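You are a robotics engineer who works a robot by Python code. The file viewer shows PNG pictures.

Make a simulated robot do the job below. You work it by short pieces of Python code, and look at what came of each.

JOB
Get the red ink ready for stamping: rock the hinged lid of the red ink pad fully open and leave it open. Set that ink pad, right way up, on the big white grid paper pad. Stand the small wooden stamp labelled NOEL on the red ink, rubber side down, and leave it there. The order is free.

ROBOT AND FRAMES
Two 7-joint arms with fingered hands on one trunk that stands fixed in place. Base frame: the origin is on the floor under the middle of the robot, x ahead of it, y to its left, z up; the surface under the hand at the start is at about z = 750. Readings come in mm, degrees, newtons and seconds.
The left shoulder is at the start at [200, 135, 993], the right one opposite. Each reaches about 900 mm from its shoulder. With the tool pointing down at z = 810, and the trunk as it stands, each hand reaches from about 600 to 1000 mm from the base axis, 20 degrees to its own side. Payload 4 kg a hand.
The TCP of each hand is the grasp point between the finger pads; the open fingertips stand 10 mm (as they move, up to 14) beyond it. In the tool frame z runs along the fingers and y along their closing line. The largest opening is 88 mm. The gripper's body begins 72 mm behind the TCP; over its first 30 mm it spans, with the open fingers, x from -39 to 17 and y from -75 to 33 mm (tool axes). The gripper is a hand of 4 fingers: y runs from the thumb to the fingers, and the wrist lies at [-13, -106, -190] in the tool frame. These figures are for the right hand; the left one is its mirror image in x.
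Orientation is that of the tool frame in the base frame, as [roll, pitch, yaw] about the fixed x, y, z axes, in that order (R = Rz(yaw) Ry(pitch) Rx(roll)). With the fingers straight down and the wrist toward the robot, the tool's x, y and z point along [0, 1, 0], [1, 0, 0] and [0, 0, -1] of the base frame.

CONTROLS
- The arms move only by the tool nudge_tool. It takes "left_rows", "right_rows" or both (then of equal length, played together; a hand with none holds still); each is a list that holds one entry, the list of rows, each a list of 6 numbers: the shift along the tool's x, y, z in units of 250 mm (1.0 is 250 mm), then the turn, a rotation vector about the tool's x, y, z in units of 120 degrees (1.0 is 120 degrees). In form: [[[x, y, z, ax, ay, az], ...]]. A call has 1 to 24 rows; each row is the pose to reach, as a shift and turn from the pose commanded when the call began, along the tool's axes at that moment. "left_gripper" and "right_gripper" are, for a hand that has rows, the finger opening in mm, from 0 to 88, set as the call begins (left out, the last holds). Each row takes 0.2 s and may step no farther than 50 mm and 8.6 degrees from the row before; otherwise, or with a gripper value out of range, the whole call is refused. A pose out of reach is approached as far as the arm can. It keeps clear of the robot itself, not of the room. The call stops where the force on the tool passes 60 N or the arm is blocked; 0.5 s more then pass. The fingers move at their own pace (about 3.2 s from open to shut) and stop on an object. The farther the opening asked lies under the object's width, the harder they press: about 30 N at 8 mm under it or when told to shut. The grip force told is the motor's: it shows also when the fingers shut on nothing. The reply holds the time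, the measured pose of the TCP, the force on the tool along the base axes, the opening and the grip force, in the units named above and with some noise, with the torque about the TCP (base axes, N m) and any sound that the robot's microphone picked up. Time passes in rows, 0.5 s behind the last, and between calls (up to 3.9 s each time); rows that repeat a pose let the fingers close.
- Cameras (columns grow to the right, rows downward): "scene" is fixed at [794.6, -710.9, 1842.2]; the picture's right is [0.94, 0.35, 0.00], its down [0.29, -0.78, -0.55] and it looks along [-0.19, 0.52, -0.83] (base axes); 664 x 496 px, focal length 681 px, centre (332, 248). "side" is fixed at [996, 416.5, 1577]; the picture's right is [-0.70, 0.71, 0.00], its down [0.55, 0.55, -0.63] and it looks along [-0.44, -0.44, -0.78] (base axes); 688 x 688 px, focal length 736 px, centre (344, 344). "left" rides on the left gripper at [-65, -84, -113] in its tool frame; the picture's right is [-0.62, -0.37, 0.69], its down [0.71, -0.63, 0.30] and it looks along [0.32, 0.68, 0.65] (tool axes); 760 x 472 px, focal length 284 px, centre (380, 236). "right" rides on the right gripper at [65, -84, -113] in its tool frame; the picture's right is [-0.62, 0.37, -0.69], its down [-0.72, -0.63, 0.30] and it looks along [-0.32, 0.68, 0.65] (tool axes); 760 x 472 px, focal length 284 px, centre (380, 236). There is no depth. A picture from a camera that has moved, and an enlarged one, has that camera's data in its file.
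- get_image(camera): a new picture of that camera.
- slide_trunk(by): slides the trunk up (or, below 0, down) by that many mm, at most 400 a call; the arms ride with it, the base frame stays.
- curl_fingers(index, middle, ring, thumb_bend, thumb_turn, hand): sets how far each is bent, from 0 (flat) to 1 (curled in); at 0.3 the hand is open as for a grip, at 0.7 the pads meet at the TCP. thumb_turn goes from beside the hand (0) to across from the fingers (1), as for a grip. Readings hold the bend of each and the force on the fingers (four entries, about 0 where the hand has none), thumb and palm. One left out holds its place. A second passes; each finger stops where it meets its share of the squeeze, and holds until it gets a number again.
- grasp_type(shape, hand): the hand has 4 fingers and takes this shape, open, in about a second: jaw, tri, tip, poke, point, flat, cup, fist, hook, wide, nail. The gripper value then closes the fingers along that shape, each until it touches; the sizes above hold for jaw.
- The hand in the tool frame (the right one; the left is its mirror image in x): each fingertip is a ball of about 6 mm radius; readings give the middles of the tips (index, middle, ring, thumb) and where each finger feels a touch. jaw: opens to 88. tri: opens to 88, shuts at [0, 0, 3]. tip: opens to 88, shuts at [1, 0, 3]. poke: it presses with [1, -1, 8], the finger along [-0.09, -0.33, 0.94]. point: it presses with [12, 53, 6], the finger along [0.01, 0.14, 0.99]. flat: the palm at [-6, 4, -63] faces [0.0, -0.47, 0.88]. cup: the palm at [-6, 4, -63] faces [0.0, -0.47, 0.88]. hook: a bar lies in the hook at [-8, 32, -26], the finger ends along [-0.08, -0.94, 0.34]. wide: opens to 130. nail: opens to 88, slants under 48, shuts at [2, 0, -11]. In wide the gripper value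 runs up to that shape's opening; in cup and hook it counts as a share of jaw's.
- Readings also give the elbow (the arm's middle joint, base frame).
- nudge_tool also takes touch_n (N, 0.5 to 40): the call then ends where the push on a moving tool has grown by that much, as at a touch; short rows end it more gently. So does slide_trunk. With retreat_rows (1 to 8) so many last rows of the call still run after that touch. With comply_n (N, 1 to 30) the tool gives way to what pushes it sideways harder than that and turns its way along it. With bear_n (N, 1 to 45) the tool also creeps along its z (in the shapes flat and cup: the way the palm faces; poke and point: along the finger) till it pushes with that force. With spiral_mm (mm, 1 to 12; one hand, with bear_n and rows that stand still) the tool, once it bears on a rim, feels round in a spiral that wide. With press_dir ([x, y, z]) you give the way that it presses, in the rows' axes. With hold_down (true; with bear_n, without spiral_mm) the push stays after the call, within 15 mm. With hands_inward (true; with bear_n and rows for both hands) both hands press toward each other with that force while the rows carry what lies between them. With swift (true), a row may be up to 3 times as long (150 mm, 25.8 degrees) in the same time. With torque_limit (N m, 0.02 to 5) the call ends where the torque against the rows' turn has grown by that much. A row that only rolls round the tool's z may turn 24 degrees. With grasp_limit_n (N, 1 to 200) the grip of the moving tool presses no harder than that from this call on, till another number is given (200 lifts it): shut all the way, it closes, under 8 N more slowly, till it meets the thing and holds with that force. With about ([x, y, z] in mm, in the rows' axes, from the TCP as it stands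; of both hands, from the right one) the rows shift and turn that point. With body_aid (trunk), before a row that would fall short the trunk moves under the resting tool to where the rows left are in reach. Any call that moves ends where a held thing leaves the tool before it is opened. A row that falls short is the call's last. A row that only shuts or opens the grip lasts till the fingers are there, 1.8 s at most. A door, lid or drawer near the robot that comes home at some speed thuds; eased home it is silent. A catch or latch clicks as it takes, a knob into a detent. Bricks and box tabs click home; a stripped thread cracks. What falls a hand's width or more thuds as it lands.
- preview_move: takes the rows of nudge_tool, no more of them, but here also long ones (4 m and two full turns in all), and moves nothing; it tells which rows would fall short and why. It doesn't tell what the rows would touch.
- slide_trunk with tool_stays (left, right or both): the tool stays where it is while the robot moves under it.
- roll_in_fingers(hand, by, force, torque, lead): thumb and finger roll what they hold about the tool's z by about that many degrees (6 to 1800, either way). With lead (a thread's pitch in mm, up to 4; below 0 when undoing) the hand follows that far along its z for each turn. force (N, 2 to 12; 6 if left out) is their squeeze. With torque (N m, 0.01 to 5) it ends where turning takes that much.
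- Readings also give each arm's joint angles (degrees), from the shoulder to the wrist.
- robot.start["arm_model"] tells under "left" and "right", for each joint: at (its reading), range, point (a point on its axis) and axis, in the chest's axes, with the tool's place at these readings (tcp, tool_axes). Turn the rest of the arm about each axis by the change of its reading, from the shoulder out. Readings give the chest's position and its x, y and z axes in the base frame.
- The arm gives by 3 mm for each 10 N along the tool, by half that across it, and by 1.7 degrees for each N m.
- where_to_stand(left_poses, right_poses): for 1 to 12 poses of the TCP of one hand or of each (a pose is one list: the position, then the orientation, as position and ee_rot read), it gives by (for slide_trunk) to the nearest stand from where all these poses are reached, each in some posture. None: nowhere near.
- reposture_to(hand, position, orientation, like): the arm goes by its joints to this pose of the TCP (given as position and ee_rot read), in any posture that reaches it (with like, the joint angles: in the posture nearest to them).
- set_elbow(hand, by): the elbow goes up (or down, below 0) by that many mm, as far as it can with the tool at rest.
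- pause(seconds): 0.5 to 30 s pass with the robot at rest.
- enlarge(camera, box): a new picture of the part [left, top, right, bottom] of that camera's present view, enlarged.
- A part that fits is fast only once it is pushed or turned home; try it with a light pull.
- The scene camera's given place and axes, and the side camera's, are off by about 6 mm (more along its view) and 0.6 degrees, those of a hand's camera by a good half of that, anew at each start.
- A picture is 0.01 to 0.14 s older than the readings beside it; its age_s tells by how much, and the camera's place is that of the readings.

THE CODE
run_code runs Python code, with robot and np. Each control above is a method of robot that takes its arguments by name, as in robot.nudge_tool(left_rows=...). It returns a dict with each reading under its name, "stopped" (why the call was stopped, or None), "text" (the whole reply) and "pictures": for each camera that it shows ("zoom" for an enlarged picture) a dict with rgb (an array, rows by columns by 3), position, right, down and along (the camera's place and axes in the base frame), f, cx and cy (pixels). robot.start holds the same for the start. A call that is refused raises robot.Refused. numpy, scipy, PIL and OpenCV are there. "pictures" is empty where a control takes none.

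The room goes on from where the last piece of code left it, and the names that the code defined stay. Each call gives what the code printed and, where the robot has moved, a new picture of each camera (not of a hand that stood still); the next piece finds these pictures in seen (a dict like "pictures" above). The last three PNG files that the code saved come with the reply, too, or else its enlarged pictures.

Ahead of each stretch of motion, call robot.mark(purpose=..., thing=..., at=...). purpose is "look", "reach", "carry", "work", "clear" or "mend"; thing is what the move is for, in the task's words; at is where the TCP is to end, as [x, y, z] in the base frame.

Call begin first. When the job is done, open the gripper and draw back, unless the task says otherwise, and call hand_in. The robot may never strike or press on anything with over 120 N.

Request:
begin()

```text
The code runs in /workdir/runs/start0.
clock: 0.0
left_position: [521.2, 153.7, 976.8]
left_ee_rot: [-179.9, 0.0, 90.1]
left_ft_force: [0.3, -0.4, 0.2]
left_ft_torque: [-0.03, -0.03, 0.0]
left_gripper_width: 87.6
left_gripper_force: 0.1
left_shape: jaw
left_bend: [0.3, 0.3, 0.3, 0.3, 0.97]
left_finger forces: [0.0, 0.1, 0.0, 0.0, 0.0, 0.1]
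left_fingertips: [[-5.0, 49.0, 2.2], [9.5, 49.9, 2.9], [22.7, 50.1, 0.2], [-0.3, -49.4, 0.8]]
left_joint angles: [-5.1, -13.5, -11.5, 144.8, 7.3, 11.8, -13.5]
left_elbow: [153.1, 147.3, 1352.4]
right_position: [500.8, -237.1, 949.3]
right_ee_rot: [-179.9, 0.0, 89.9]
right_ft_force: [0.5, -0.2, 0.1]
right_ft_torque: [0.03, 0.02, 0.0]
right_gripper_width: 87.8
right_gripper_force: 0.0
right_shape: jaw
right_bend: [0.3, 0.3, 0.3, 0.3, 0.97]
right_finger forces: [0.0, 0.0, 0.0, 0.0, 0.1, 0.0]
right_fingertips: [[4.8, 50.0, 1.5], [-8.8, 50.4, 3.3], [-23.7, 50.0, -0.3], [-0.5, -49.8, 0.6]]
right_joint angles: [20.6, -8.1, -9.2, 146.5, 62.8, 18.3, -86.9]
right_elbow: [181.4, -132.8, 1355.2]
trunk travel left (down, up): [-448.0, 322.0]
chest position: [200.7, 0.5, 991.3]
chest axes: [[1.0, 0.0, -0.001], [0.0, 1.0, 0.0], [0.001, 0.0, 1.0]]
at 0 s; pictures: scene, right, left, side
```

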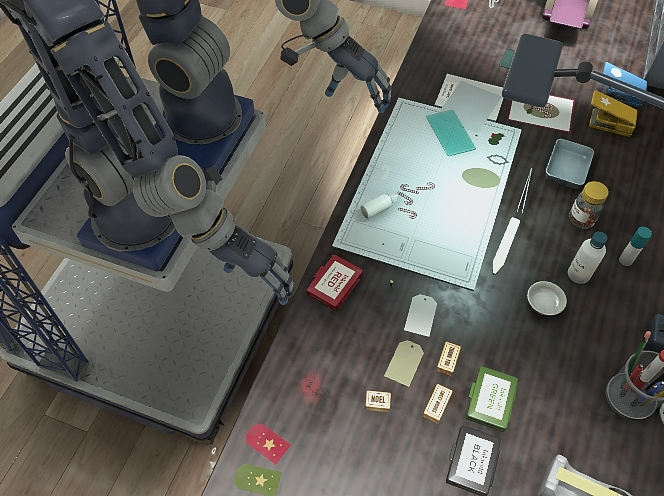

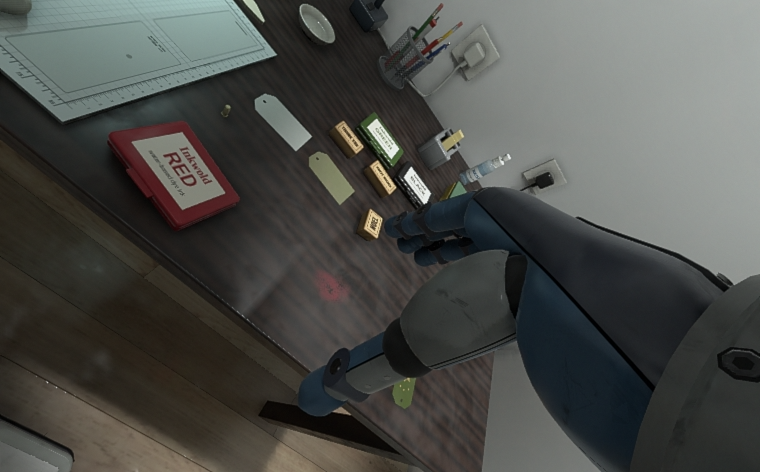

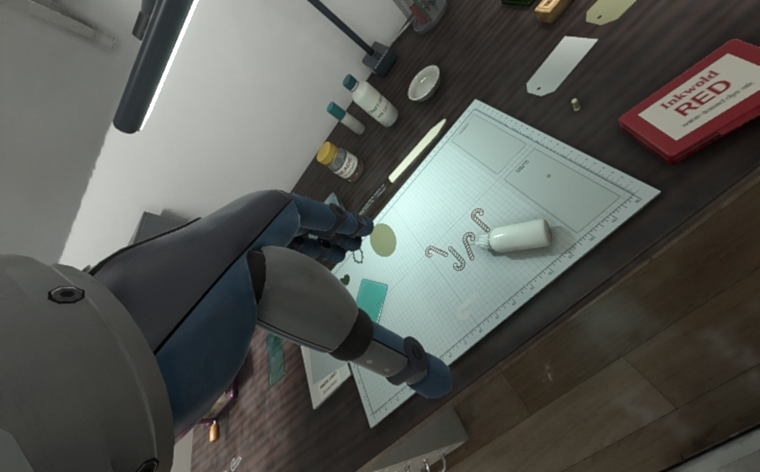

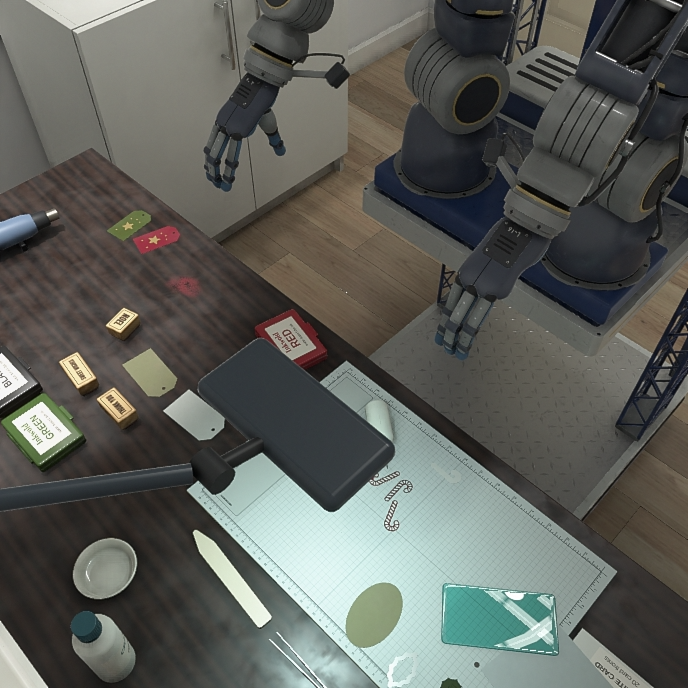

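```python
from PIL import Image
import json
print(robot.start.keys())
for c,p in robot.start['pictures'].items():
    print(c,{k:(v if k!='rgb' else v.shape) for k,v in p.items()})
print(json.dumps(robot.start['arm_model'],default=str))
z1=robot.enlarge(camera='right',box=[90,100,260,240])
z2=robot.enlarge(camera='scene',box=[290,240,390,320])
z3=robot.enlarge(camera='side',box=[235,290,345,400])
for z in (z1,z2,z3): print({k:(v if k!='rgb' else v.shape) for k,v in z['pictures']['zoom'].items()})
```

```text
dict_keys(['stopped', 'text', 'clock', 'left_position', 'left_ee_rot', 'left_ft_force', 'left_ft_torque', 'left_gripper_width', 'left_gripper_force', 'left_shape', 'left_bend', 'left_finger forces', 'left_fingertips', 'left_joint angles', 'left_elbow', 'right_position', 'right_ee_rot', 'right_ft_force', 'right_ft_torque', 'right_gripper_width', 'right_gripper_force', 'right_shape', 'right_bend', 'right_finger forces', 'right_fingertips', 'right_joint angles', 'right_elbow', 'trunk travel left (down, up)', 'chest position', 'chest axes', 'pictures', 'arm_model'])
scene {'position': array([ 794.6, -710.9, 1842.2]), 'right': array([0.9364, 0.351 , 0.    ]), 'down': array([ 0.2927, -0.7809, -0.5519]), 'along': array([-0.1937,  0.5168, -0.8339]), 'f': 681.4, 'cx': 332.0, 'cy': 248.0, 'age_s': 0.04, 'rgb': (496, 664, 3)}
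right {'position': array([ 416.1, -173. , 1062.4]), 'right': array([ 0.3694, -0.6189,  0.6932]), 'down': array([-0.6308, -0.7148, -0.3019]), 'along': array([ 0.6824, -0.3257, -0.6545]), 'f': 283.6, 'cx': 380.0, 'cy': 236.0, 'age_s': 0.043, 'rgb': (472, 760, 3)}
left {'position': array([ 437.3,   88.8, 1089.5]), 'right': array([-0.3677, -0.6198, -0.6932]), 'down': array([-0.6308,  0.714 , -0.3039]), 'along': array([ 0.6833,  0.3256, -0.6536]), 'f': 283.6, 'cx': 380.0, 'cy': 236.0, 'age_s': 0.037, 'rgb': (472, 760, 3)}
side {'position': array([ 996. ,  416.5, 1577. ]), 'right': array([-0.7043,  0.7099,  0.    ]), 'down': array([ 0.5536,  0.5492, -0.626 ]), 'along': array([-0.4444, -0.4409, -0.7798]), 'f': 736.1, 'cx': 344.0, 'cy': 344.0, 'age_s': 0.038, 'rgb': (688, 688, 3)}
{"left": {"at": [-5.14, -13.52, -11.47, 144.81, 7.27, 11.76, -13.54], "range": [[-124.0, 124.0], [-84.0, 118.0], [-147.0, 147.0], [2.0, 147.0], [-164.0, 164.0], [-115.0, 115.0], [-172.0, 172.0]], "point": [[-0.8, 135.0, -149.5], [-1.0, 135.0, 0.5], [-26.3, 137.3, 105.6], [-49.5, 146.8, 359.3], [51.3, 155.5, 319.3], [213.9, 165.9, 175.5], [256.1, 165.9, 119.6]], "axis": [[-0.001, 0.0, 1.0], [0.0895, 0.996, 0.0001], [0.2339, -0.021, -0.972], [-0.1048, 0.9934, -0.0466], [-0.7481, -0.0479, 0.6619], [-0.1869, 0.9722, -0.141], [-0.6026, -0.0001, 0.798]], "slides": [false, false, false, false, false, false, false], "tcp": [320.0, 153.3, -14.2], "tool_axes": [[-0.0001, 1.0, 0.0001], [1.0, 0.0001, 0.001], [0.001, 0.0001, -1.0]]}, "right": {"at": [20.62, -8.13, -9.23, 146.5, 62.84, 18.27, -86.89], "range": [[-124.0, 124.0], [-84.0, 118.0], [-147.0, 147.0], [2.0, 147.0], [-164.0, 164.0], [-115.0, 115.0], [-172.0, 172.0]], "point": [[-0.8, -135.0, -149.5], [-1.0, -135.0, 0.5], [-15.4, -129.6, 107.5], [-17.3, -135.3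, 362.4], [66.3, -181.7, 310.5], [193.4, -250.0, 147.9], [235.5, -250.1, 92.0]], "axis": [[0.001, 0.0, -1.0], [0.3522, 0.9359, 0.0003], [-0.1333, 0.0498, 0.9898], [0.4963, 0.8679, 0.0231], [0.5847, -0.3144, -0.7479], [0.7975, 0.0539, 0.6009], [0.6018, -0.0014, -0.7986]], "slides": [false, false, false, false, false, false, false], "tcp": [299.3, -237.7, -41.9], "tool_axes": [[0.0012, 1.0, -0.0008], [1.0, -0.0012, 0.0], [0.0, -0.0008, -1.0]]}}
{'position': array([ 416.1, -173. , 1062.4]), 'right': array([ 0.3694, -0.6189,  0.6932]), 'down': array([-0.6308, -0.7148, -0.3019]), 'along': array([ 0.6824, -0.3257, -0.6545]), 'f': 956.2, 'cx': 1071.1, 'cy': 458.5, 'age_s': 0.043, 'rgb': (472, 760, 3)}
{'position': array([ 794.6, -710.9, 1842.2]), 'right': array([0.9364, 0.351 , 0.    ]), 'down': array([ 0.2927, -0.7809, -0.5519]), 'along': array([-0.1937,  0.5168, -0.8339]), 'f': 4224.5, 'cx': 282.4, 'cy': 49.6, 'age_s': 0.04, 'rgb': (496, 664, 3)}
{'position': array([ 996. ,  416.5, 1577. ]), 'right': array([-0.7043,  0.7099,  0.    ]), 'down': array([ 0.5536,  0.5492, -0.626 ]), 'along': array([-0.4444, -0.4409, -0.7798]), 'f': 4603.8, 'cx': 681.7, 'cy': 337.7, 'age_s': 0.038, 'rgb': (688, 688, 3)}
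at 0 s; pictures: 002_zoom.png, 003_zoom.png, 004_zoom.png
```

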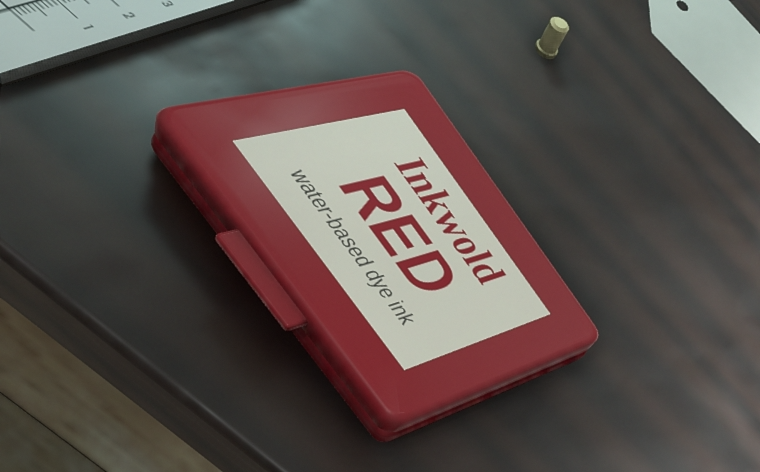

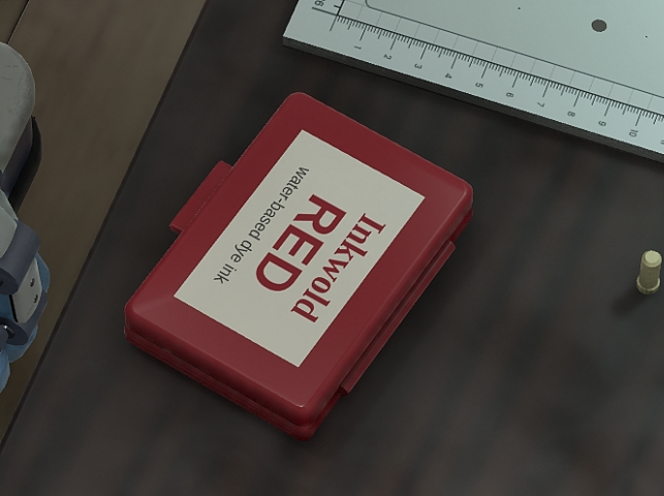

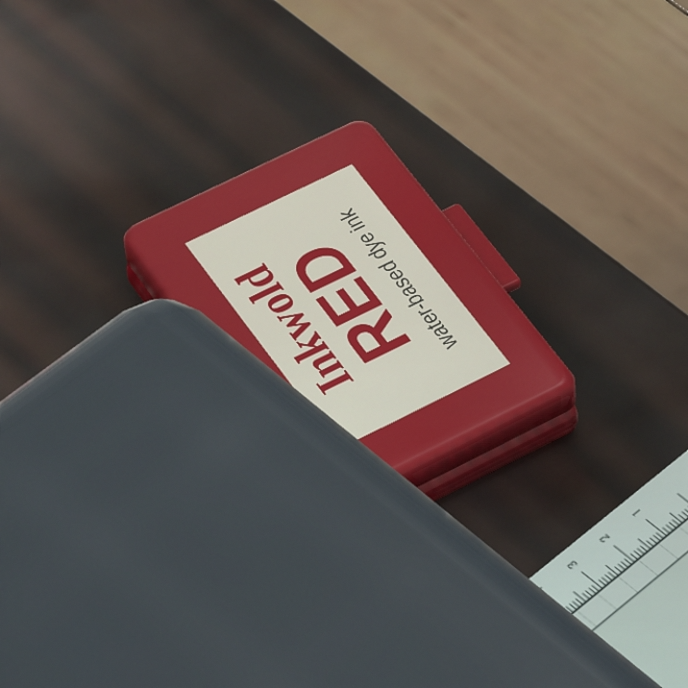

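```python
Z={}
Z['r_pad']=z1['pictures']['zoom'];Z['sc_pad']=z2['pictures']['zoom'];Z['si_pad']=z3['pictures']['zoom']
def enl(name,cam,box):
    z=robot.enlarge(camera=cam,box=box); Z[name]=z['pictures']['zoom']; return Z[name]
enl('l_pad','left',[600,20,760,180])
enl('sc_grid','scene',[315,80,545,300])
enl('si_grid','side',[170,330,640,688])
```

```text
at 0 s; pictures: 005_zoom.png, 006_zoom.png, 007_zoom.png
```

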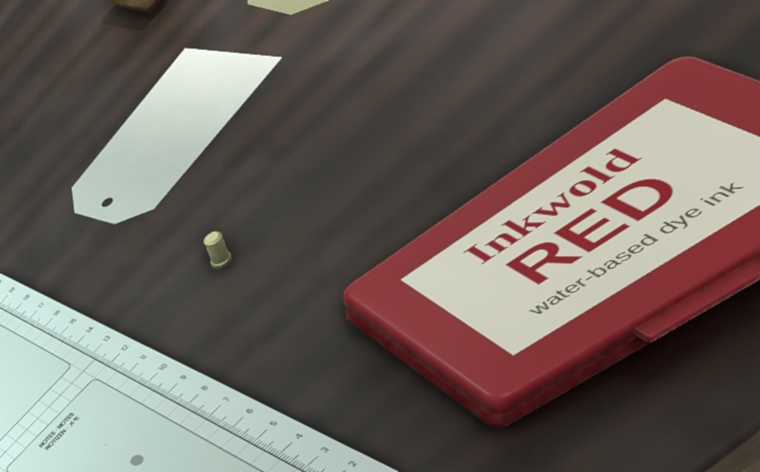

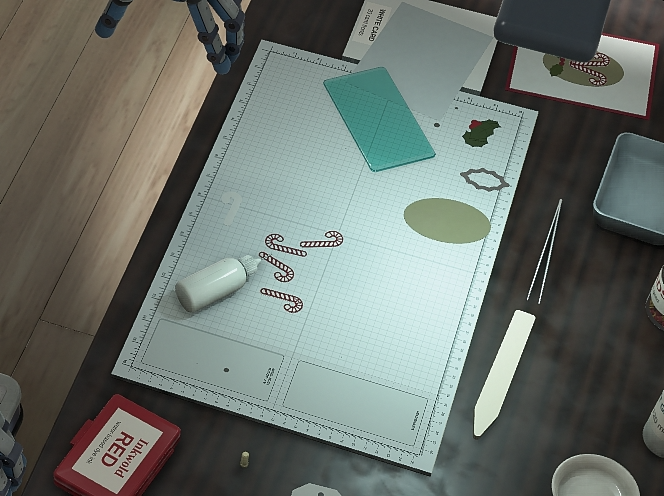

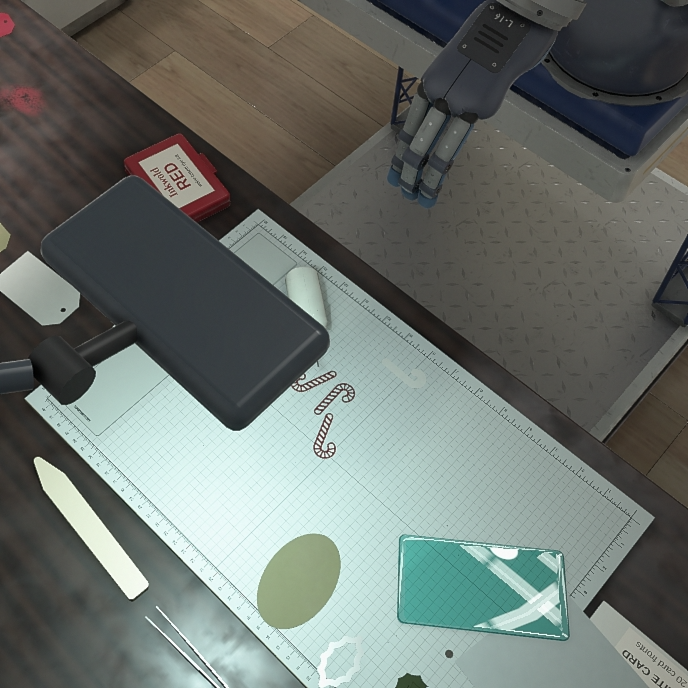

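```python
enl('r_st','right',[335,195,405,250])
enl('sc_st','scene',[340,370,420,430])
enl('si_st','side',[80,280,170,370])
```

```text
at 0 s; pictures: 008_zoom.png, 009_zoom.png, 010_zoom.png
```

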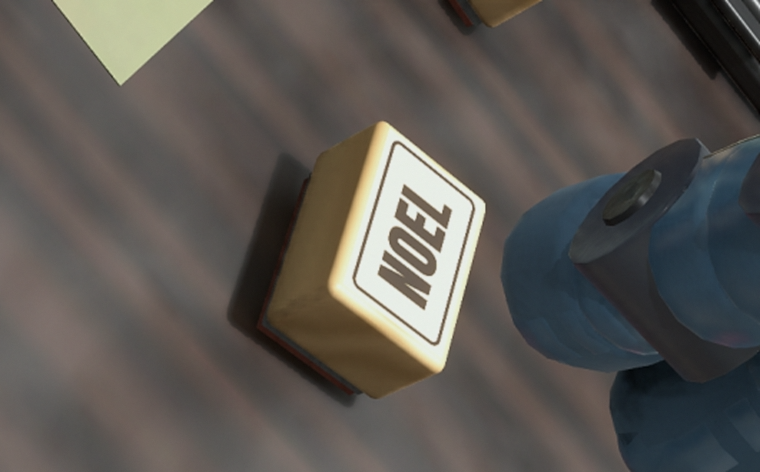

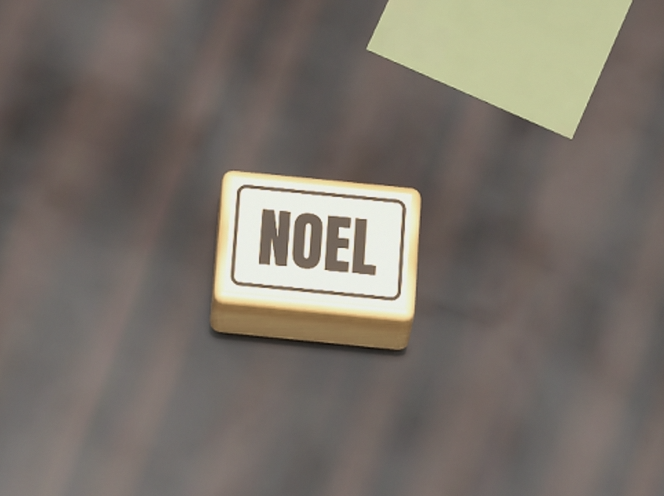

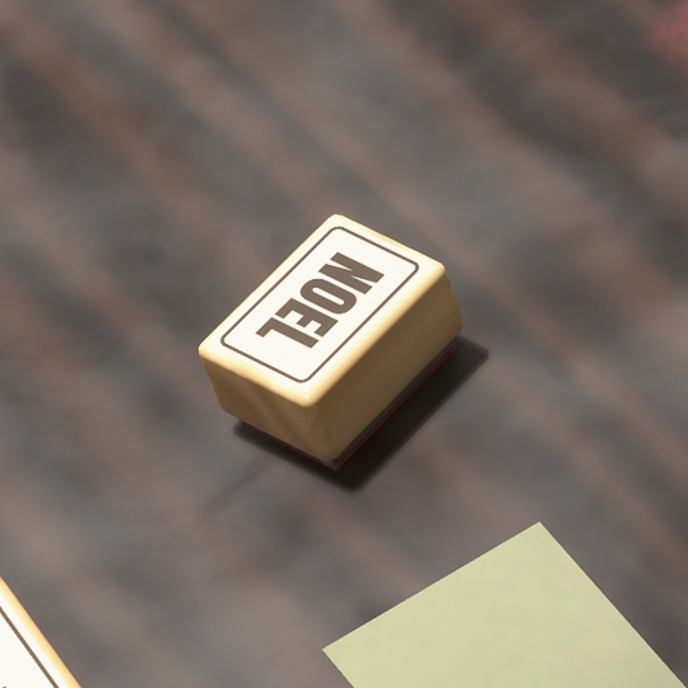

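```python
from scipy.spatial.transform import Rotation as Rot
from scipy.optimize import least_squares
np.set_printoptions(precision=2,suppress=True,linewidth=160)
for c,p in robot.start['pictures'].items(): Z[c]=p
def ray(p,u,v):
    d=p['along']+p['right']*(u-p['cx'])/p['f']+p['down']*(v-p['cy'])/p['f']
    return np.array(p['position'],float),d/np.linalg.norm(d)
def onz(p,u,v,z):
    o,d=ray(p,u,v); return o+d*(z-o[2])/d[2]
def proj(p,X):
    X=np.asarray(X,float)-p['position']
    w=X@p['along']
    return np.stack([p['cx']+p['f']*(X@p['right'])/w,p['cy']+p['f']*(X@p['down'])/w],-1)
def tri(obs,ZZ=None):
    ZZ=ZZ or Z
    A=np.zeros((3,3));b=np.zeros(3);rs=[]
    for n,(u,v) in obs.items():
        o,d=ray(ZZ[n],u,v);M=np.eye(3)-np.outer(d,d);A+=M;b+=M@o;rs.append((o,M))
    X=np.linalg.solve(A,b)
    return X,[round(float(np.linalg.norm(M@(X-o))),1) for o,M in rs]
OBS={
'lab_FL':{'r_pad':(233,141),'sc_pad':(302,129),'si_pad':(510,363),'l_pad':(513,355)},
'lab_BL':{'r_pad':(405,109),'sc_pad':(425,197),'l_pad':(402,280)},
'lab_BR':{'r_pad':(550,314),'sc_pad':(298,367),'si_pad':(185,241),'l_pad':(665,99)},
'lab_FR':{'r_pad':(404,370),'sc_pad':(174,296),'si_pad':(353,165)},
'tag_c1':{'r_st':(121,85),'sc_st':(367,49),'si_st':(540,521)},
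'tag_c2':{'sc_st':(572,139),'si_st':(322,650)},
'N_tl':{'r_st':(377,274),'sc_st':(262,209),'si_st':(384,273)},
'L_br':{'r_st':(452,208),'sc_st':(375,275),'si_st':(255,333)},
'grid_FR':{'sc_pad':(283,36),'si_grid':(260,208),'left':(660.5,191),'right':(62,121),'sc_grid':(110.5,373.5)},
'grid_BR':{'sc_grid':(431,472),'left':(476,99),'right':(276,55),'si_grid':(24,398)},
'grid_FL':{'sc_grid':(261,40),'si_grid':(654,517),'left':(371,427)},
'dot':{'sc_pad':(599,25),'l_pad':(137,460),'right':(129,56.5)},
'dot2':{'sc_grid':(437,125),'si_grid':(449,654)},
'cap':{'r_pad':(559,23),'sc_pad':(652,258),'l_pad':(212,237)},
'taghole':{'r_pad':(682,5),'l_pad':(107,202),'side':(213,430),'scene':(425.5,300.5)},
}
for k,o in OBS.items(): print(k,*tri(o))
```

```text
lab_FL [563.81 -60.65 763.11] [4.7, 7.2, 5.0, 7.0]
lab_BL [607.13 -68.45 761.13] [2.9, 8.2, 5.9]
lab_BR [ 592.18 -139.84  762.8 ] [3.3, 6.7, 4.7, 6.9]
lab_FR [ 546.7  -131.9   762.96] [5.3, 3.6, 4.0]
tag_c1 [ 720.91 -245.11  746.47] [2.7, 4.9, 3.3]
tag_c2 [ 765.93 -250.66  743.86] [4.2, 4.2]
N_tl [ 713.8  -296.06  771.05] [2.0, 4.8, 3.6]
L_br [ 739.5  -301.07  771.39] [2.2, 5.2, 3.7]
grid_FR [541.4  -23.02 749.37] [5.7, 3.8, 9.0, 6.7, 6.0]
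grid_BR [825.09 -21.34 752.58] [9.4, 7.3, 2.7, 4.7]
grid_FL [541.51 408.71 752.65] [9.9, 1.6, 9.5]
dot [634.15  19.03 749.49] [9.3, 6.7, 3.3]
dot2 [731.59 358.28 738.92] [1.5, 1.5]
cap [677.44 -62.63 759.36] [2.7, 9.0, 6.7]
taghole [746.82 -70.43 745.03] [3.3, 7.7, 3.6, 9.4]
at 0 s; pictures: none, as the robot has not moved
```

```python
from PIL import ImageDraw
def Rm(rpy): return Rot.from_euler('xyz',rpy,degrees=True).as_matrix()
def tips(st,h):
    return np.array(st[h+'_position'])+np.array(st[h+'_fingertips'])@Rm(st[h+'_ee_rot']).T
def draw(p,pts,fn,r=6,lines=()):
    im=Image.fromarray(p['rgb'].astype(np.uint8));d=ImageDraw.Draw(im)
    for X in pts:
        u,v=proj(p,X);rr=r*p['f']/((X-p['position'])@p['along'])
        if rr>0: d.ellipse([u-rr,v-rr,u+rr,v+rr],outline=(255,255,0))
    for L in lines:
        d.line([tuple(x) for x in proj(p,np.array(L))],fill=(0,255,0))
    if fn: im.save(fn)
    return im
S=robot.start
enl('sc_rh','scene',[205,235,310,315]);enl('sc_lh','scene',[310,50,405,120]);enl('si_rh','side',[190,100,300,210]);enl('si_lh','side',[410,280,510,380])
draw(Z['sc_rh'],tips(S,'right'),'a.png');draw(Z['sc_lh'],tips(S,'left'),'b.png')
a=draw(Z['si_rh'],tips(S,'right'),None);b=draw(Z['si_lh'],tips(S,'left'),None)
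im=Image.new('RGB',(1376,688));im.paste(a,(0,0));im.paste(b,(688,0));im.save('c.png')
for n,h in (('sc_rh','right'),('sc_lh','left'),('si_rh','right'),('si_lh','left'),('right','right'),('left','left')): print(n,proj(Z[n],tips(S,h)).tolist())
```

```text
sc_rh [[548.9354940045245, 278.0878562262642], [529.5480440466739, 327.0165293366627], [503.61513779461984, 368.8582150198788], [171.59595336677512, 171.93024098197276]]
sc_lh [[514.0362678555554, 372.4234751252901], [534.7761014383769, 337.2854198892196], [552.0572492635022, 295.4703640973819], [157.93214305116794, 260.5555276177852]]
si_rh [[268.39720578444644, 539.3843467066156], [227.0146216401406, 517.8863429594151], [181.94930290149705, 472.09990350615476], [600.2898872693536, 318.6323951639347]]
si_lh [[261.7068820098059, 403.849747461313], [331.08771426749774, 461.9397285552615], [400.6890352624455, 499.74304379012494], [675.4454971485858, 77.52862808040862]]
right [[390.6753453531642, 223.97860209627805], [401.13206011227794, 239.14576207313536], [417.75916942037804, 253.4470925108929], [318.2812317801722, 374.9608683734248]]
left [[370.3069184195193, 226.7313110620713], [357.51823198540427, 241.8621464666634], [343.027681329749, 254.19719167144862], [441.99068955219747, 376.3999853694833]]
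at 0 s; pictures: a.png, b.png, c.png
```

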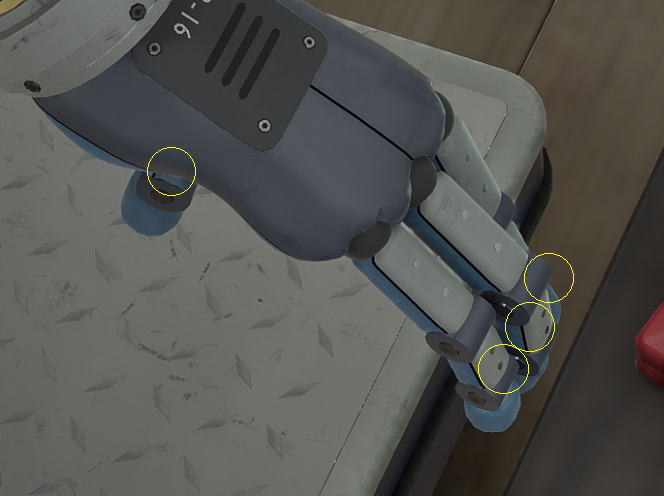

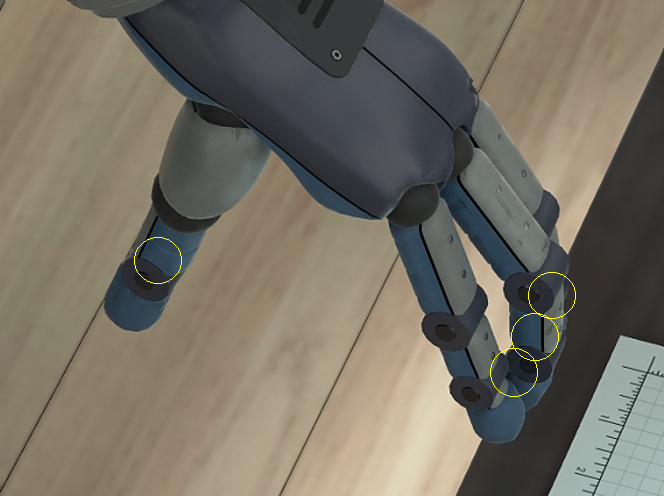

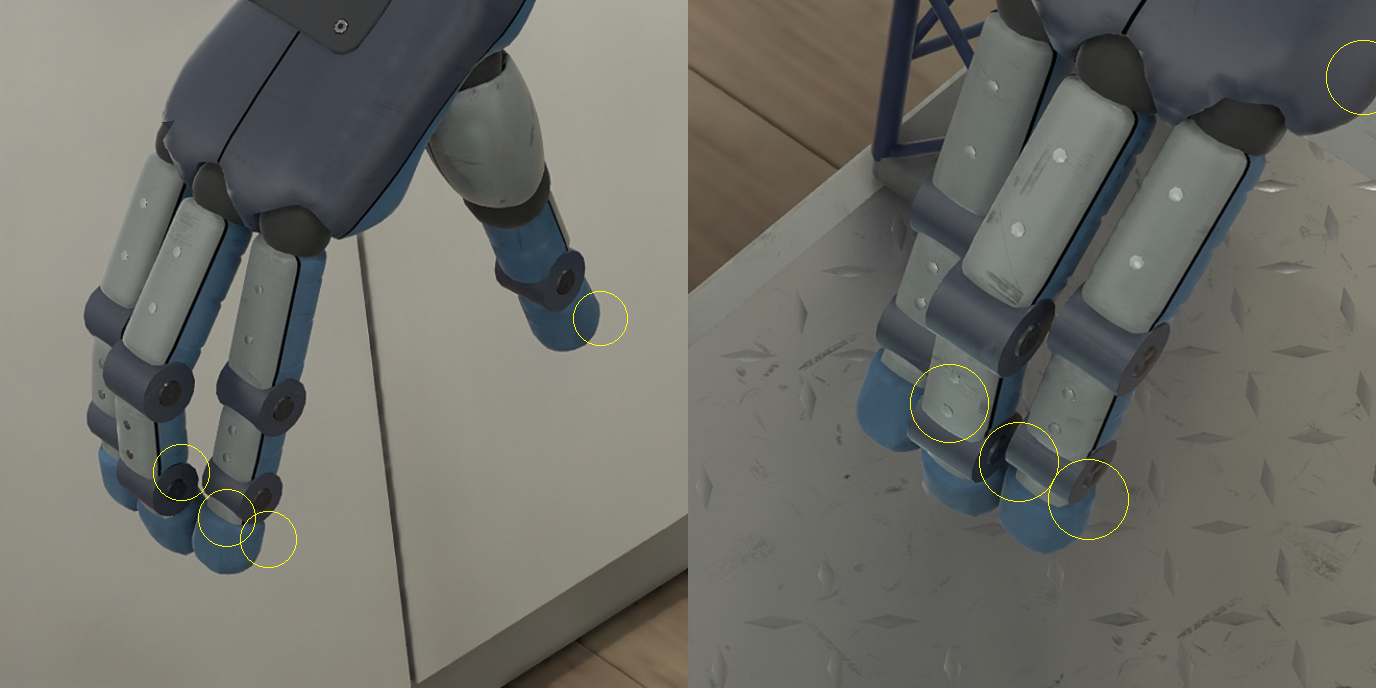

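```python
enl('r_f','right',[360,190,480,280]);enl('r_t','right',[280,330,380,430]);enl('l_f','left',[280,190,400,280]);enl('l_t','left',[380,320,480,420])
def side_by(ims,fn):
    W=sum(i.size[0] for i in ims);H=max(i.size[1] for i in ims);im=Image.new('RGB',(W,H));x=0
    for i in ims: im.paste(i,(x,0));x+=i.size[0]
    im.save(fn)
side_by([draw(Z['r_f'],tips(S,'right'),None),draw(Z['r_t'],tips(S,'right'),None)],'a.png')
side_by([draw(Z['l_f'],tips(S,'left'),None),draw(Z['l_t'],tips(S,'left'),None)],'b.png')
for n,h in (('r_f','right'),('r_t','right'),('l_f','left'),('l_t','left')): print(n,proj(Z[n],tips(S,h)).round(0).tolist())
```

```text
r_f [[226.0, 178.0], [281.0, 258.0], [368.0, 333.0], [-153.0, 970.0]]
r_t [[666.0, -500.0], [716.0, -429.0], [794.0, -361.0], [325.0, 212.0]]
l_f [[539.0, 193.0], [472.0, 272.0], [396.0, 337.0], [915.0, 978.0]]
l_t [[98.0, -440.0], [38.0, -369.0], [-31.0, -311.0], [437.0, 266.0]]
at 0 s; pictures: a.png, b.png
```

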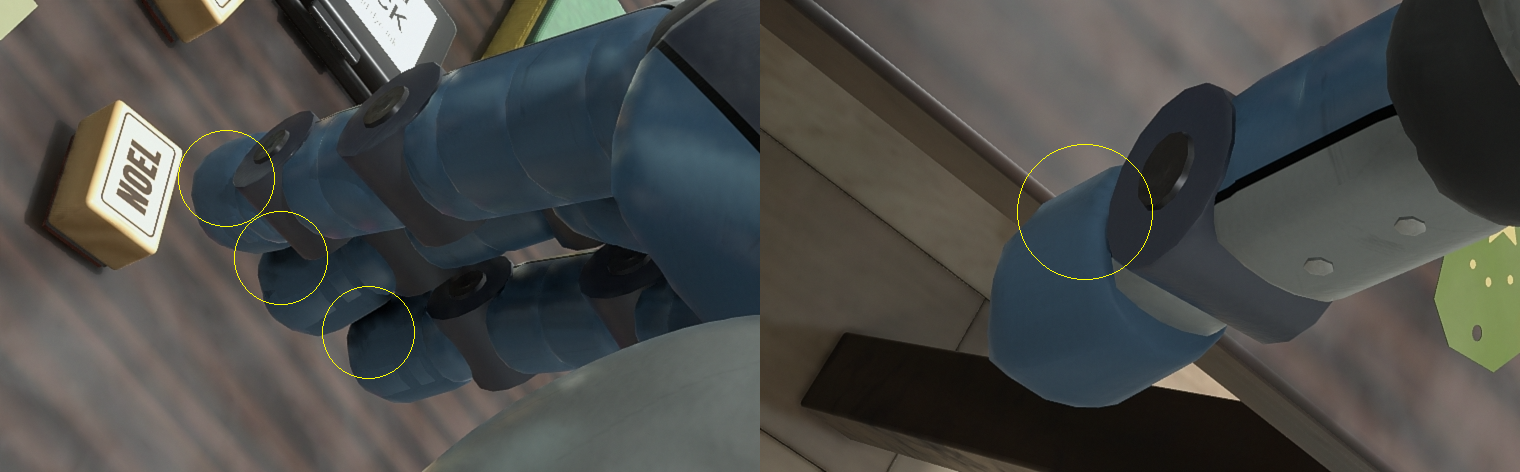

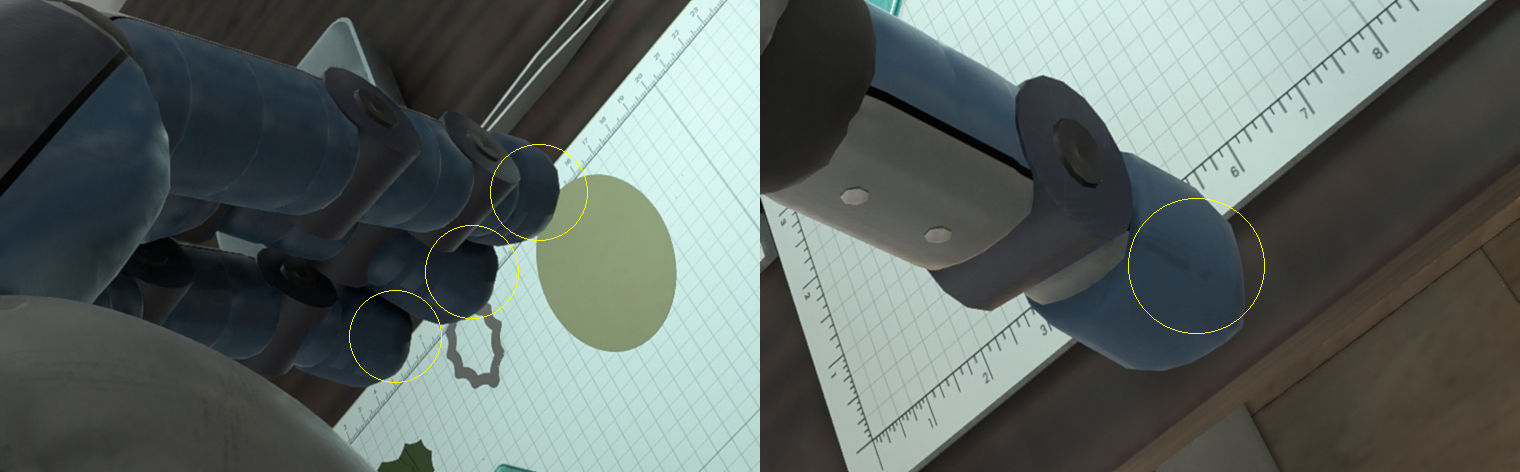

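```python
CAM={}
def camof(n):
    if n in CAM: return CAM[n]
    if n in('scene','side','left','right'): return n
    return {'sc':'scene','si':'side','l':'left','r':'right'}[n.split('_')[0]]
CN=['scene','side','left','right']
def corr(p,x):
    A=np.stack([p['right'],p['down'],p['along']],1)
    A2=A@Rot.from_rotvec(np.radians(x[3:6])).as_matrix()
    q=dict(p);q['position']=p['position']+A@x[:3];q['right'],q['down'],q['along']=A2.T
    return q
tr,tl=tips(S,'right'),tips(S,'left')
KNOWN=[('sc_rh',(150,209),tr[3],1.5),('sc_rh',(493,406),tr[2],1.5),('sc_lh',(132,305),tl[3],1.5),('sc_lh',(496,415),tl[0],1.5),
('si_rh',(227,541),tr[0],1.5),('si_rh',(173,522),tr[1],2),('si_rh',(565,318),tr[3],1.5),('si_lh',(357,507),tl[2],1.5),('si_lh',(278,472),tl[1],2),('si_lh',(212,408),tl[0],2),
('r_f',(250,195),tr[0],1.5),('r_f',(315,278),tr[1],1.5),('r_f',(403,348),tr[2],1.5),('r_t',(325,300),tr[3],2),
('l_f',(503,190),tl[0],1.5),('l_f',(442,270),tl[1],1.5),('l_f',(358,335),tl[2],1.5),('l_t',(395,275),tl[3],2)]
EXTRA=[]
def ba(verbose=True):
    global CX,P,ZC
    names=list(OBS)
    x0=np.concatenate([np.zeros(24)]+[tri(OBS[k])[0] for k in names])
    def res(x,v=False):
        cx={c:x[6*i:6*i+6] for i,c in enumerate(CN)}
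        r=[]
        for c in CN:
            s=np.array([4,4,7,.4,.4,.4]) if c in('scene','side') else np.array([2.2,2.2,3.5,.25,.25,.25])
            r+=list(cx[c]/s)
        used={n for o in OBS.values() for n in o}|{k[0] for k in KNOWN}
        zc={n:corr(Z[n],cx[camof(n)]) for n in used}
        pts={k:x[24+3*i:27+3*i] for i,k in enumerate(names)}
        for k in names:
            ee=[]
            for n,uv in OBS[k].items():
                p=zc[n];dep=(pts[k]-p['position'])@p['along']
                s=np.hypot(1.0,0.4*p['f']/dep)
                e=(proj(p,pts[k])-uv)/s;r+=list(e);ee.append(round(float(np.linalg.norm(e)),1))
            if v: print(k,pts[k],ee)
        for n,uv,X,sg in KNOWN:
            p=zc[n];dep=(X-p['position'])@p['along']
            e=(proj(p,X)-uv)*dep/p['f']/sg;r+=list(e)
            if v: print(n,e*sg)
        for f in EXTRA: r+=list(np.atleast_1d(f(pts)))
        return np.array(r)
    sol=least_squares(res,x0,loss='soft_l1',f_scale=2)
    if verbose: res(sol.x,True)
    CX={c:sol.x[6*i:6*i+6] for i,c in enumerate(CN)}
    P={k:sol.x[24+3*i:27+3*i] for i,k in enumerate(names)}
    print(CX)
EXTRA.append(lambda p:[(p['lab_FL'][2]-p[k][2])/0.3 for k in('lab_BL','lab_BR','lab_FR')]+[(p['grid_FR'][2]-p[k][2])/0.3 for k in('grid_BR','grid_FL','dot','dot2')]+[(p['tag_c1'][2]-p[k][2])/0.3 for k in('tag_c2','taghole')])
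ba()
def C(n): return corr(Z[n],CX[camof(n)])
def tric(obs): return tri(obs,{n:C(n) for n in obs})
```

```text
lab_FL [561.32 -57.7  769.37] [0.2, 0.4, 0.1, 0.0]
lab_BL [604.12 -67.46 769.37] [0.5, 0.2, 0.6]
lab_BR [ 588.79 -135.55  769.43] [0.3, 0.0, 0.8, 0.4]
lab_FR [ 545.98 -125.69  769.3 ] [0.4, 0.2, 0.3]
tag_c1 [ 717.67 -237.68  750.52] [0.6, 0.4, 0.4]
tag_c2 [ 763.51 -241.57  750.48] [0.2, 0.2]
N_tl [ 710.39 -287.96  774.61] [0.2, 0.2, 0.3]
L_br [ 735.9  -293.07  774.6 ] [0.3, 0.3, 0.3]
grid_FR [540.6  -19.23 756.44] [0.6, 1.4, 0.6, 0.5, 0.5]
grid_BR [821.01 -19.38 756.44] [0.6, 0.4, 0.6, 0.7]
grid_FL [540.74 412.13 756.43] [0.1, 0.1, 0.3]
dot [631.73  18.9  756.42] [0.2, 0.2, 0.2]
dot2 [733.31 361.15 756.44] [0.3, 0.2]
cap [674.03 -61.53 765.75] [0.4, 0.4, 0.4]
taghole [742.03 -67.46 750.47] [0.2, 0.1, 0.1, 1.1]
sc_rh [ 1.53 -0.18]
sc_rh [-1.39 -0.37]
sc_lh [ 1.63 -0.04]
sc_lh [-0.81  0.24]
si_rh [-0.49  0.03]
si_rh [ 2.16 -0.5 ]
si_rh [-1.34  0.03]
si_lh [ 0.33 -0.4 ]
si_lh [ 1.72 -0.84]
si_lh [1.16 0.03]
r_f [0.47 0.12]
r_f [-0.59 -0.02]
r_f [-0.3  0.9]
r_t [ 1.42 -1.8 ]
l_f [0.64 0.82]
l_f [0.11 0.55]
l_f [1.38 0.35]
l_t [-0.79 -2.41]
{'scene': array([ 1.68, -1.43, -3.31,  0.41,  0.14,  0.07]), 'side': array([ 5.03, -1.29,  5.09, -0.02,  0.15,  0.21]), 'left': array([ 3.1 , -0.04, -3.77,  0.1 ,  0.29, -0.04]), 'right': array([-2.13, -2.02,  6.58,  0.14, -0.31,  0.13])}
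at 0 s; pictures: none, as the robot has not moved
```

```python
pc=np.mean([P[k] for k in('lab_FL','lab_BL','lab_BR','lab_FR')],0)
ey=(P['lab_FL']+P['lab_BL']-P['lab_FR']-P['lab_BR']);ey[2]=0;ey/=np.linalg.norm(ey);ex=np.array([ey[1],-ey[0],0])
print(pc,np.degrees(np.arctan2(ex[1],ex[0])))
PR=np.stack([ex,ey,[0,0,1]],1);PO=np.array([pc[0],pc[1],750.4])
def loc(X): return (X-PO)@PR
for k,o in {'tabL':{'r_pad':(216,235),'sc_pad':(220,160),'si_pad':(520,279),'l_pad':(650,337)},'tabR':{'r_pad':(285,328),'sc_pad':(169,225),'si_pad':(458,203)},
 'tabLroot':{'r_pad':(237,230),'sc_pad':(234,167),'si_pad':(504,288),'l_pad':(634,329)}}.items():
    X,e=tric(o);print(k,loc(X),e)
enl('r_tab','right',[115,155,185,232]);enl('sc_hinge','scene',[325,270,370,315]);enl('si_side','side',[298,325,335,375])
```

```text
[575.06 -96.6  769.37] -12.699292940201547
tabL [-37.66  13.58  16.37] [0.2, 0.1, 0.1, 0.1]
tabR [-37.88 -13.67  15.89] [0.3, 0.0, 0.4]
tabLroot [-33.05  13.78  16.18] [0.2, 0.3, 0.1, 0.0]
at 0 s; pictures: 019_zoom.png, 020_zoom.png, 021_zoom.png
```

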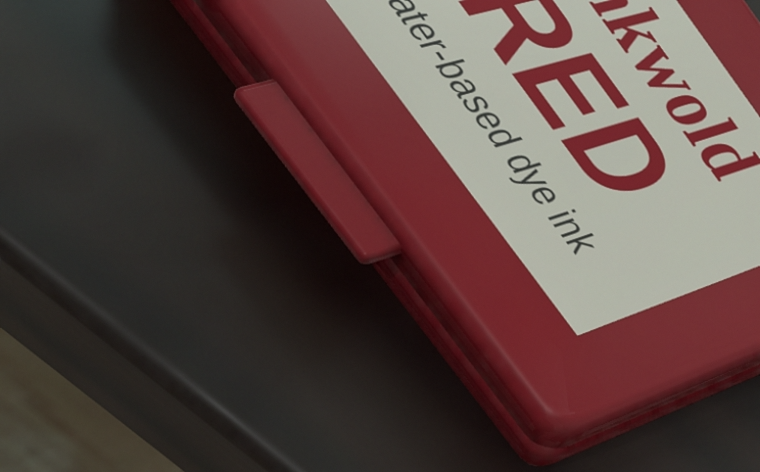

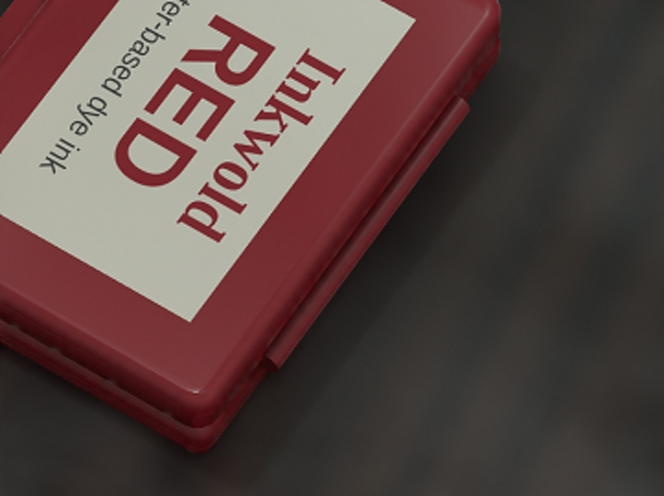

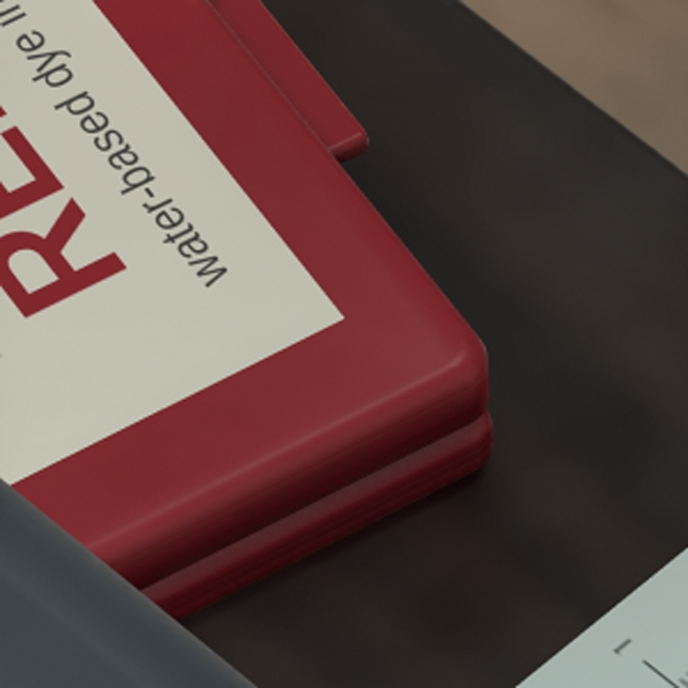

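```python
def W(l): return PO+np.asarray(l,float)@PR.T
def rect(a,b,z,cx=0): return [[cx-a,-b,z],[cx+a,-b,z],[cx+a,b,z],[cx-a,b,z],[cx-a,-b,z]]
def bright(p,g=0.6):
    q=dict(p);q['rgb']=(255*(p['rgb']/255.)**g).astype(np.uint8);return q
Ls=[W(rect(33.5,48.5,z)) for z in(0,9,19)]+[W([[35,-29,9],[35,29,9]])]
side_by([draw(bright(C(n)),[],None,lines=Ls) for n in('r_pad','sc_pad')],'a.png')
side_by([draw(bright(C(n)),[],None,lines=Ls) for n in('si_side','sc_hinge')],'b.png')
side_by([draw(bright(C(n)),[],None,lines=Ls) for n in('l_pad','r_tab')],'c.png')
```

```text
at 0 s; pictures: a.png, b.png, c.png
```

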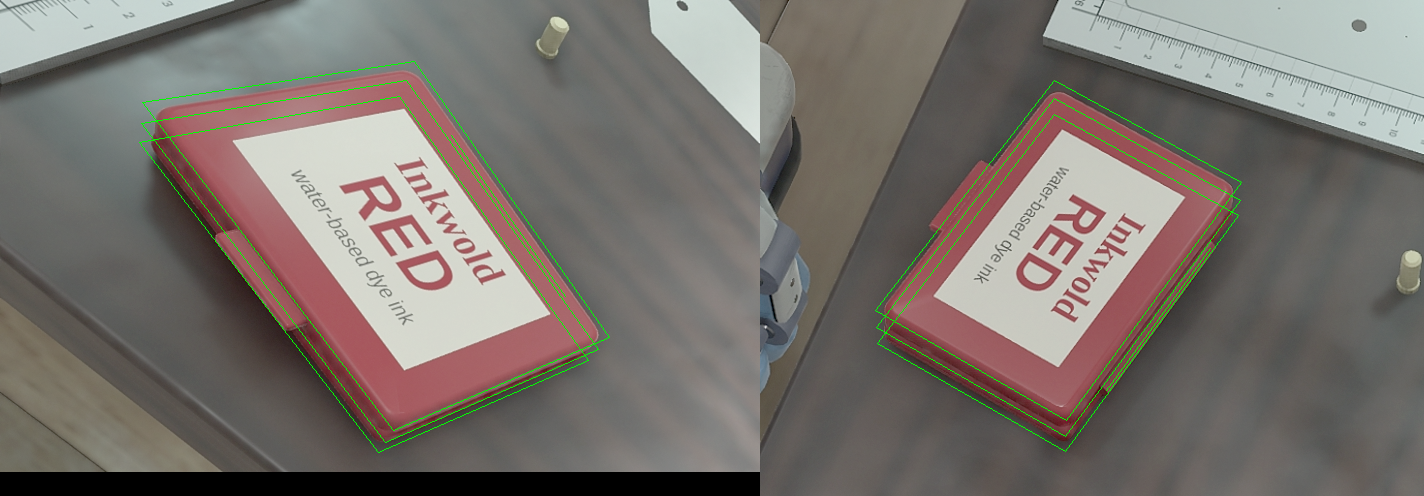

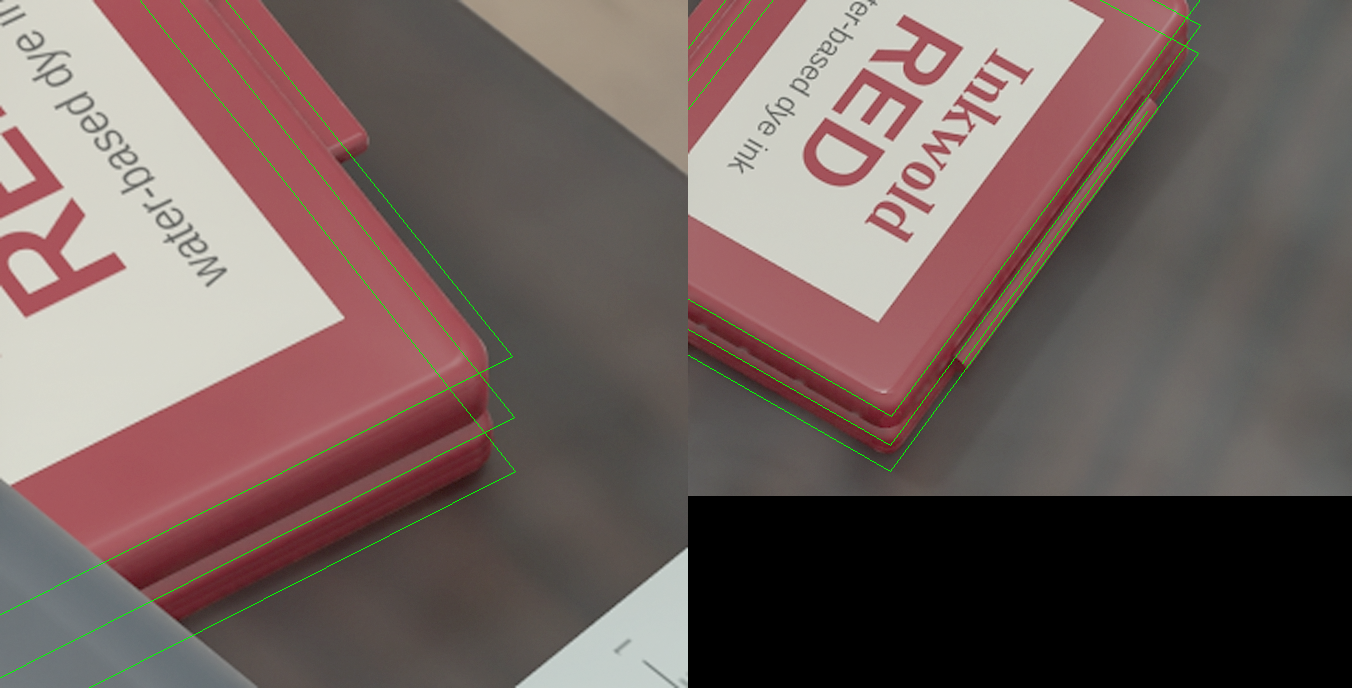

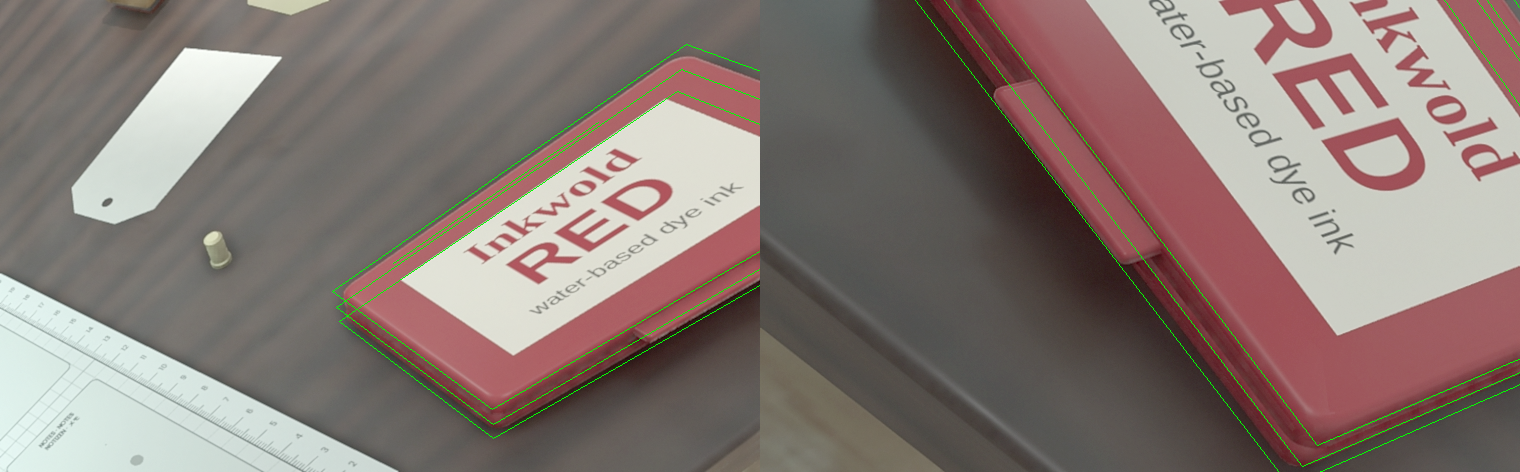

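```python
enl('r_g','right',[350,105,440,215]);enl('sc_g','scene',[440,360,530,440]);enl('si_g','side',[0,370,100,475])
```

```text
at 0 s; pictures: 022_zoom.png, 023_zoom.png, 024_zoom.png
```

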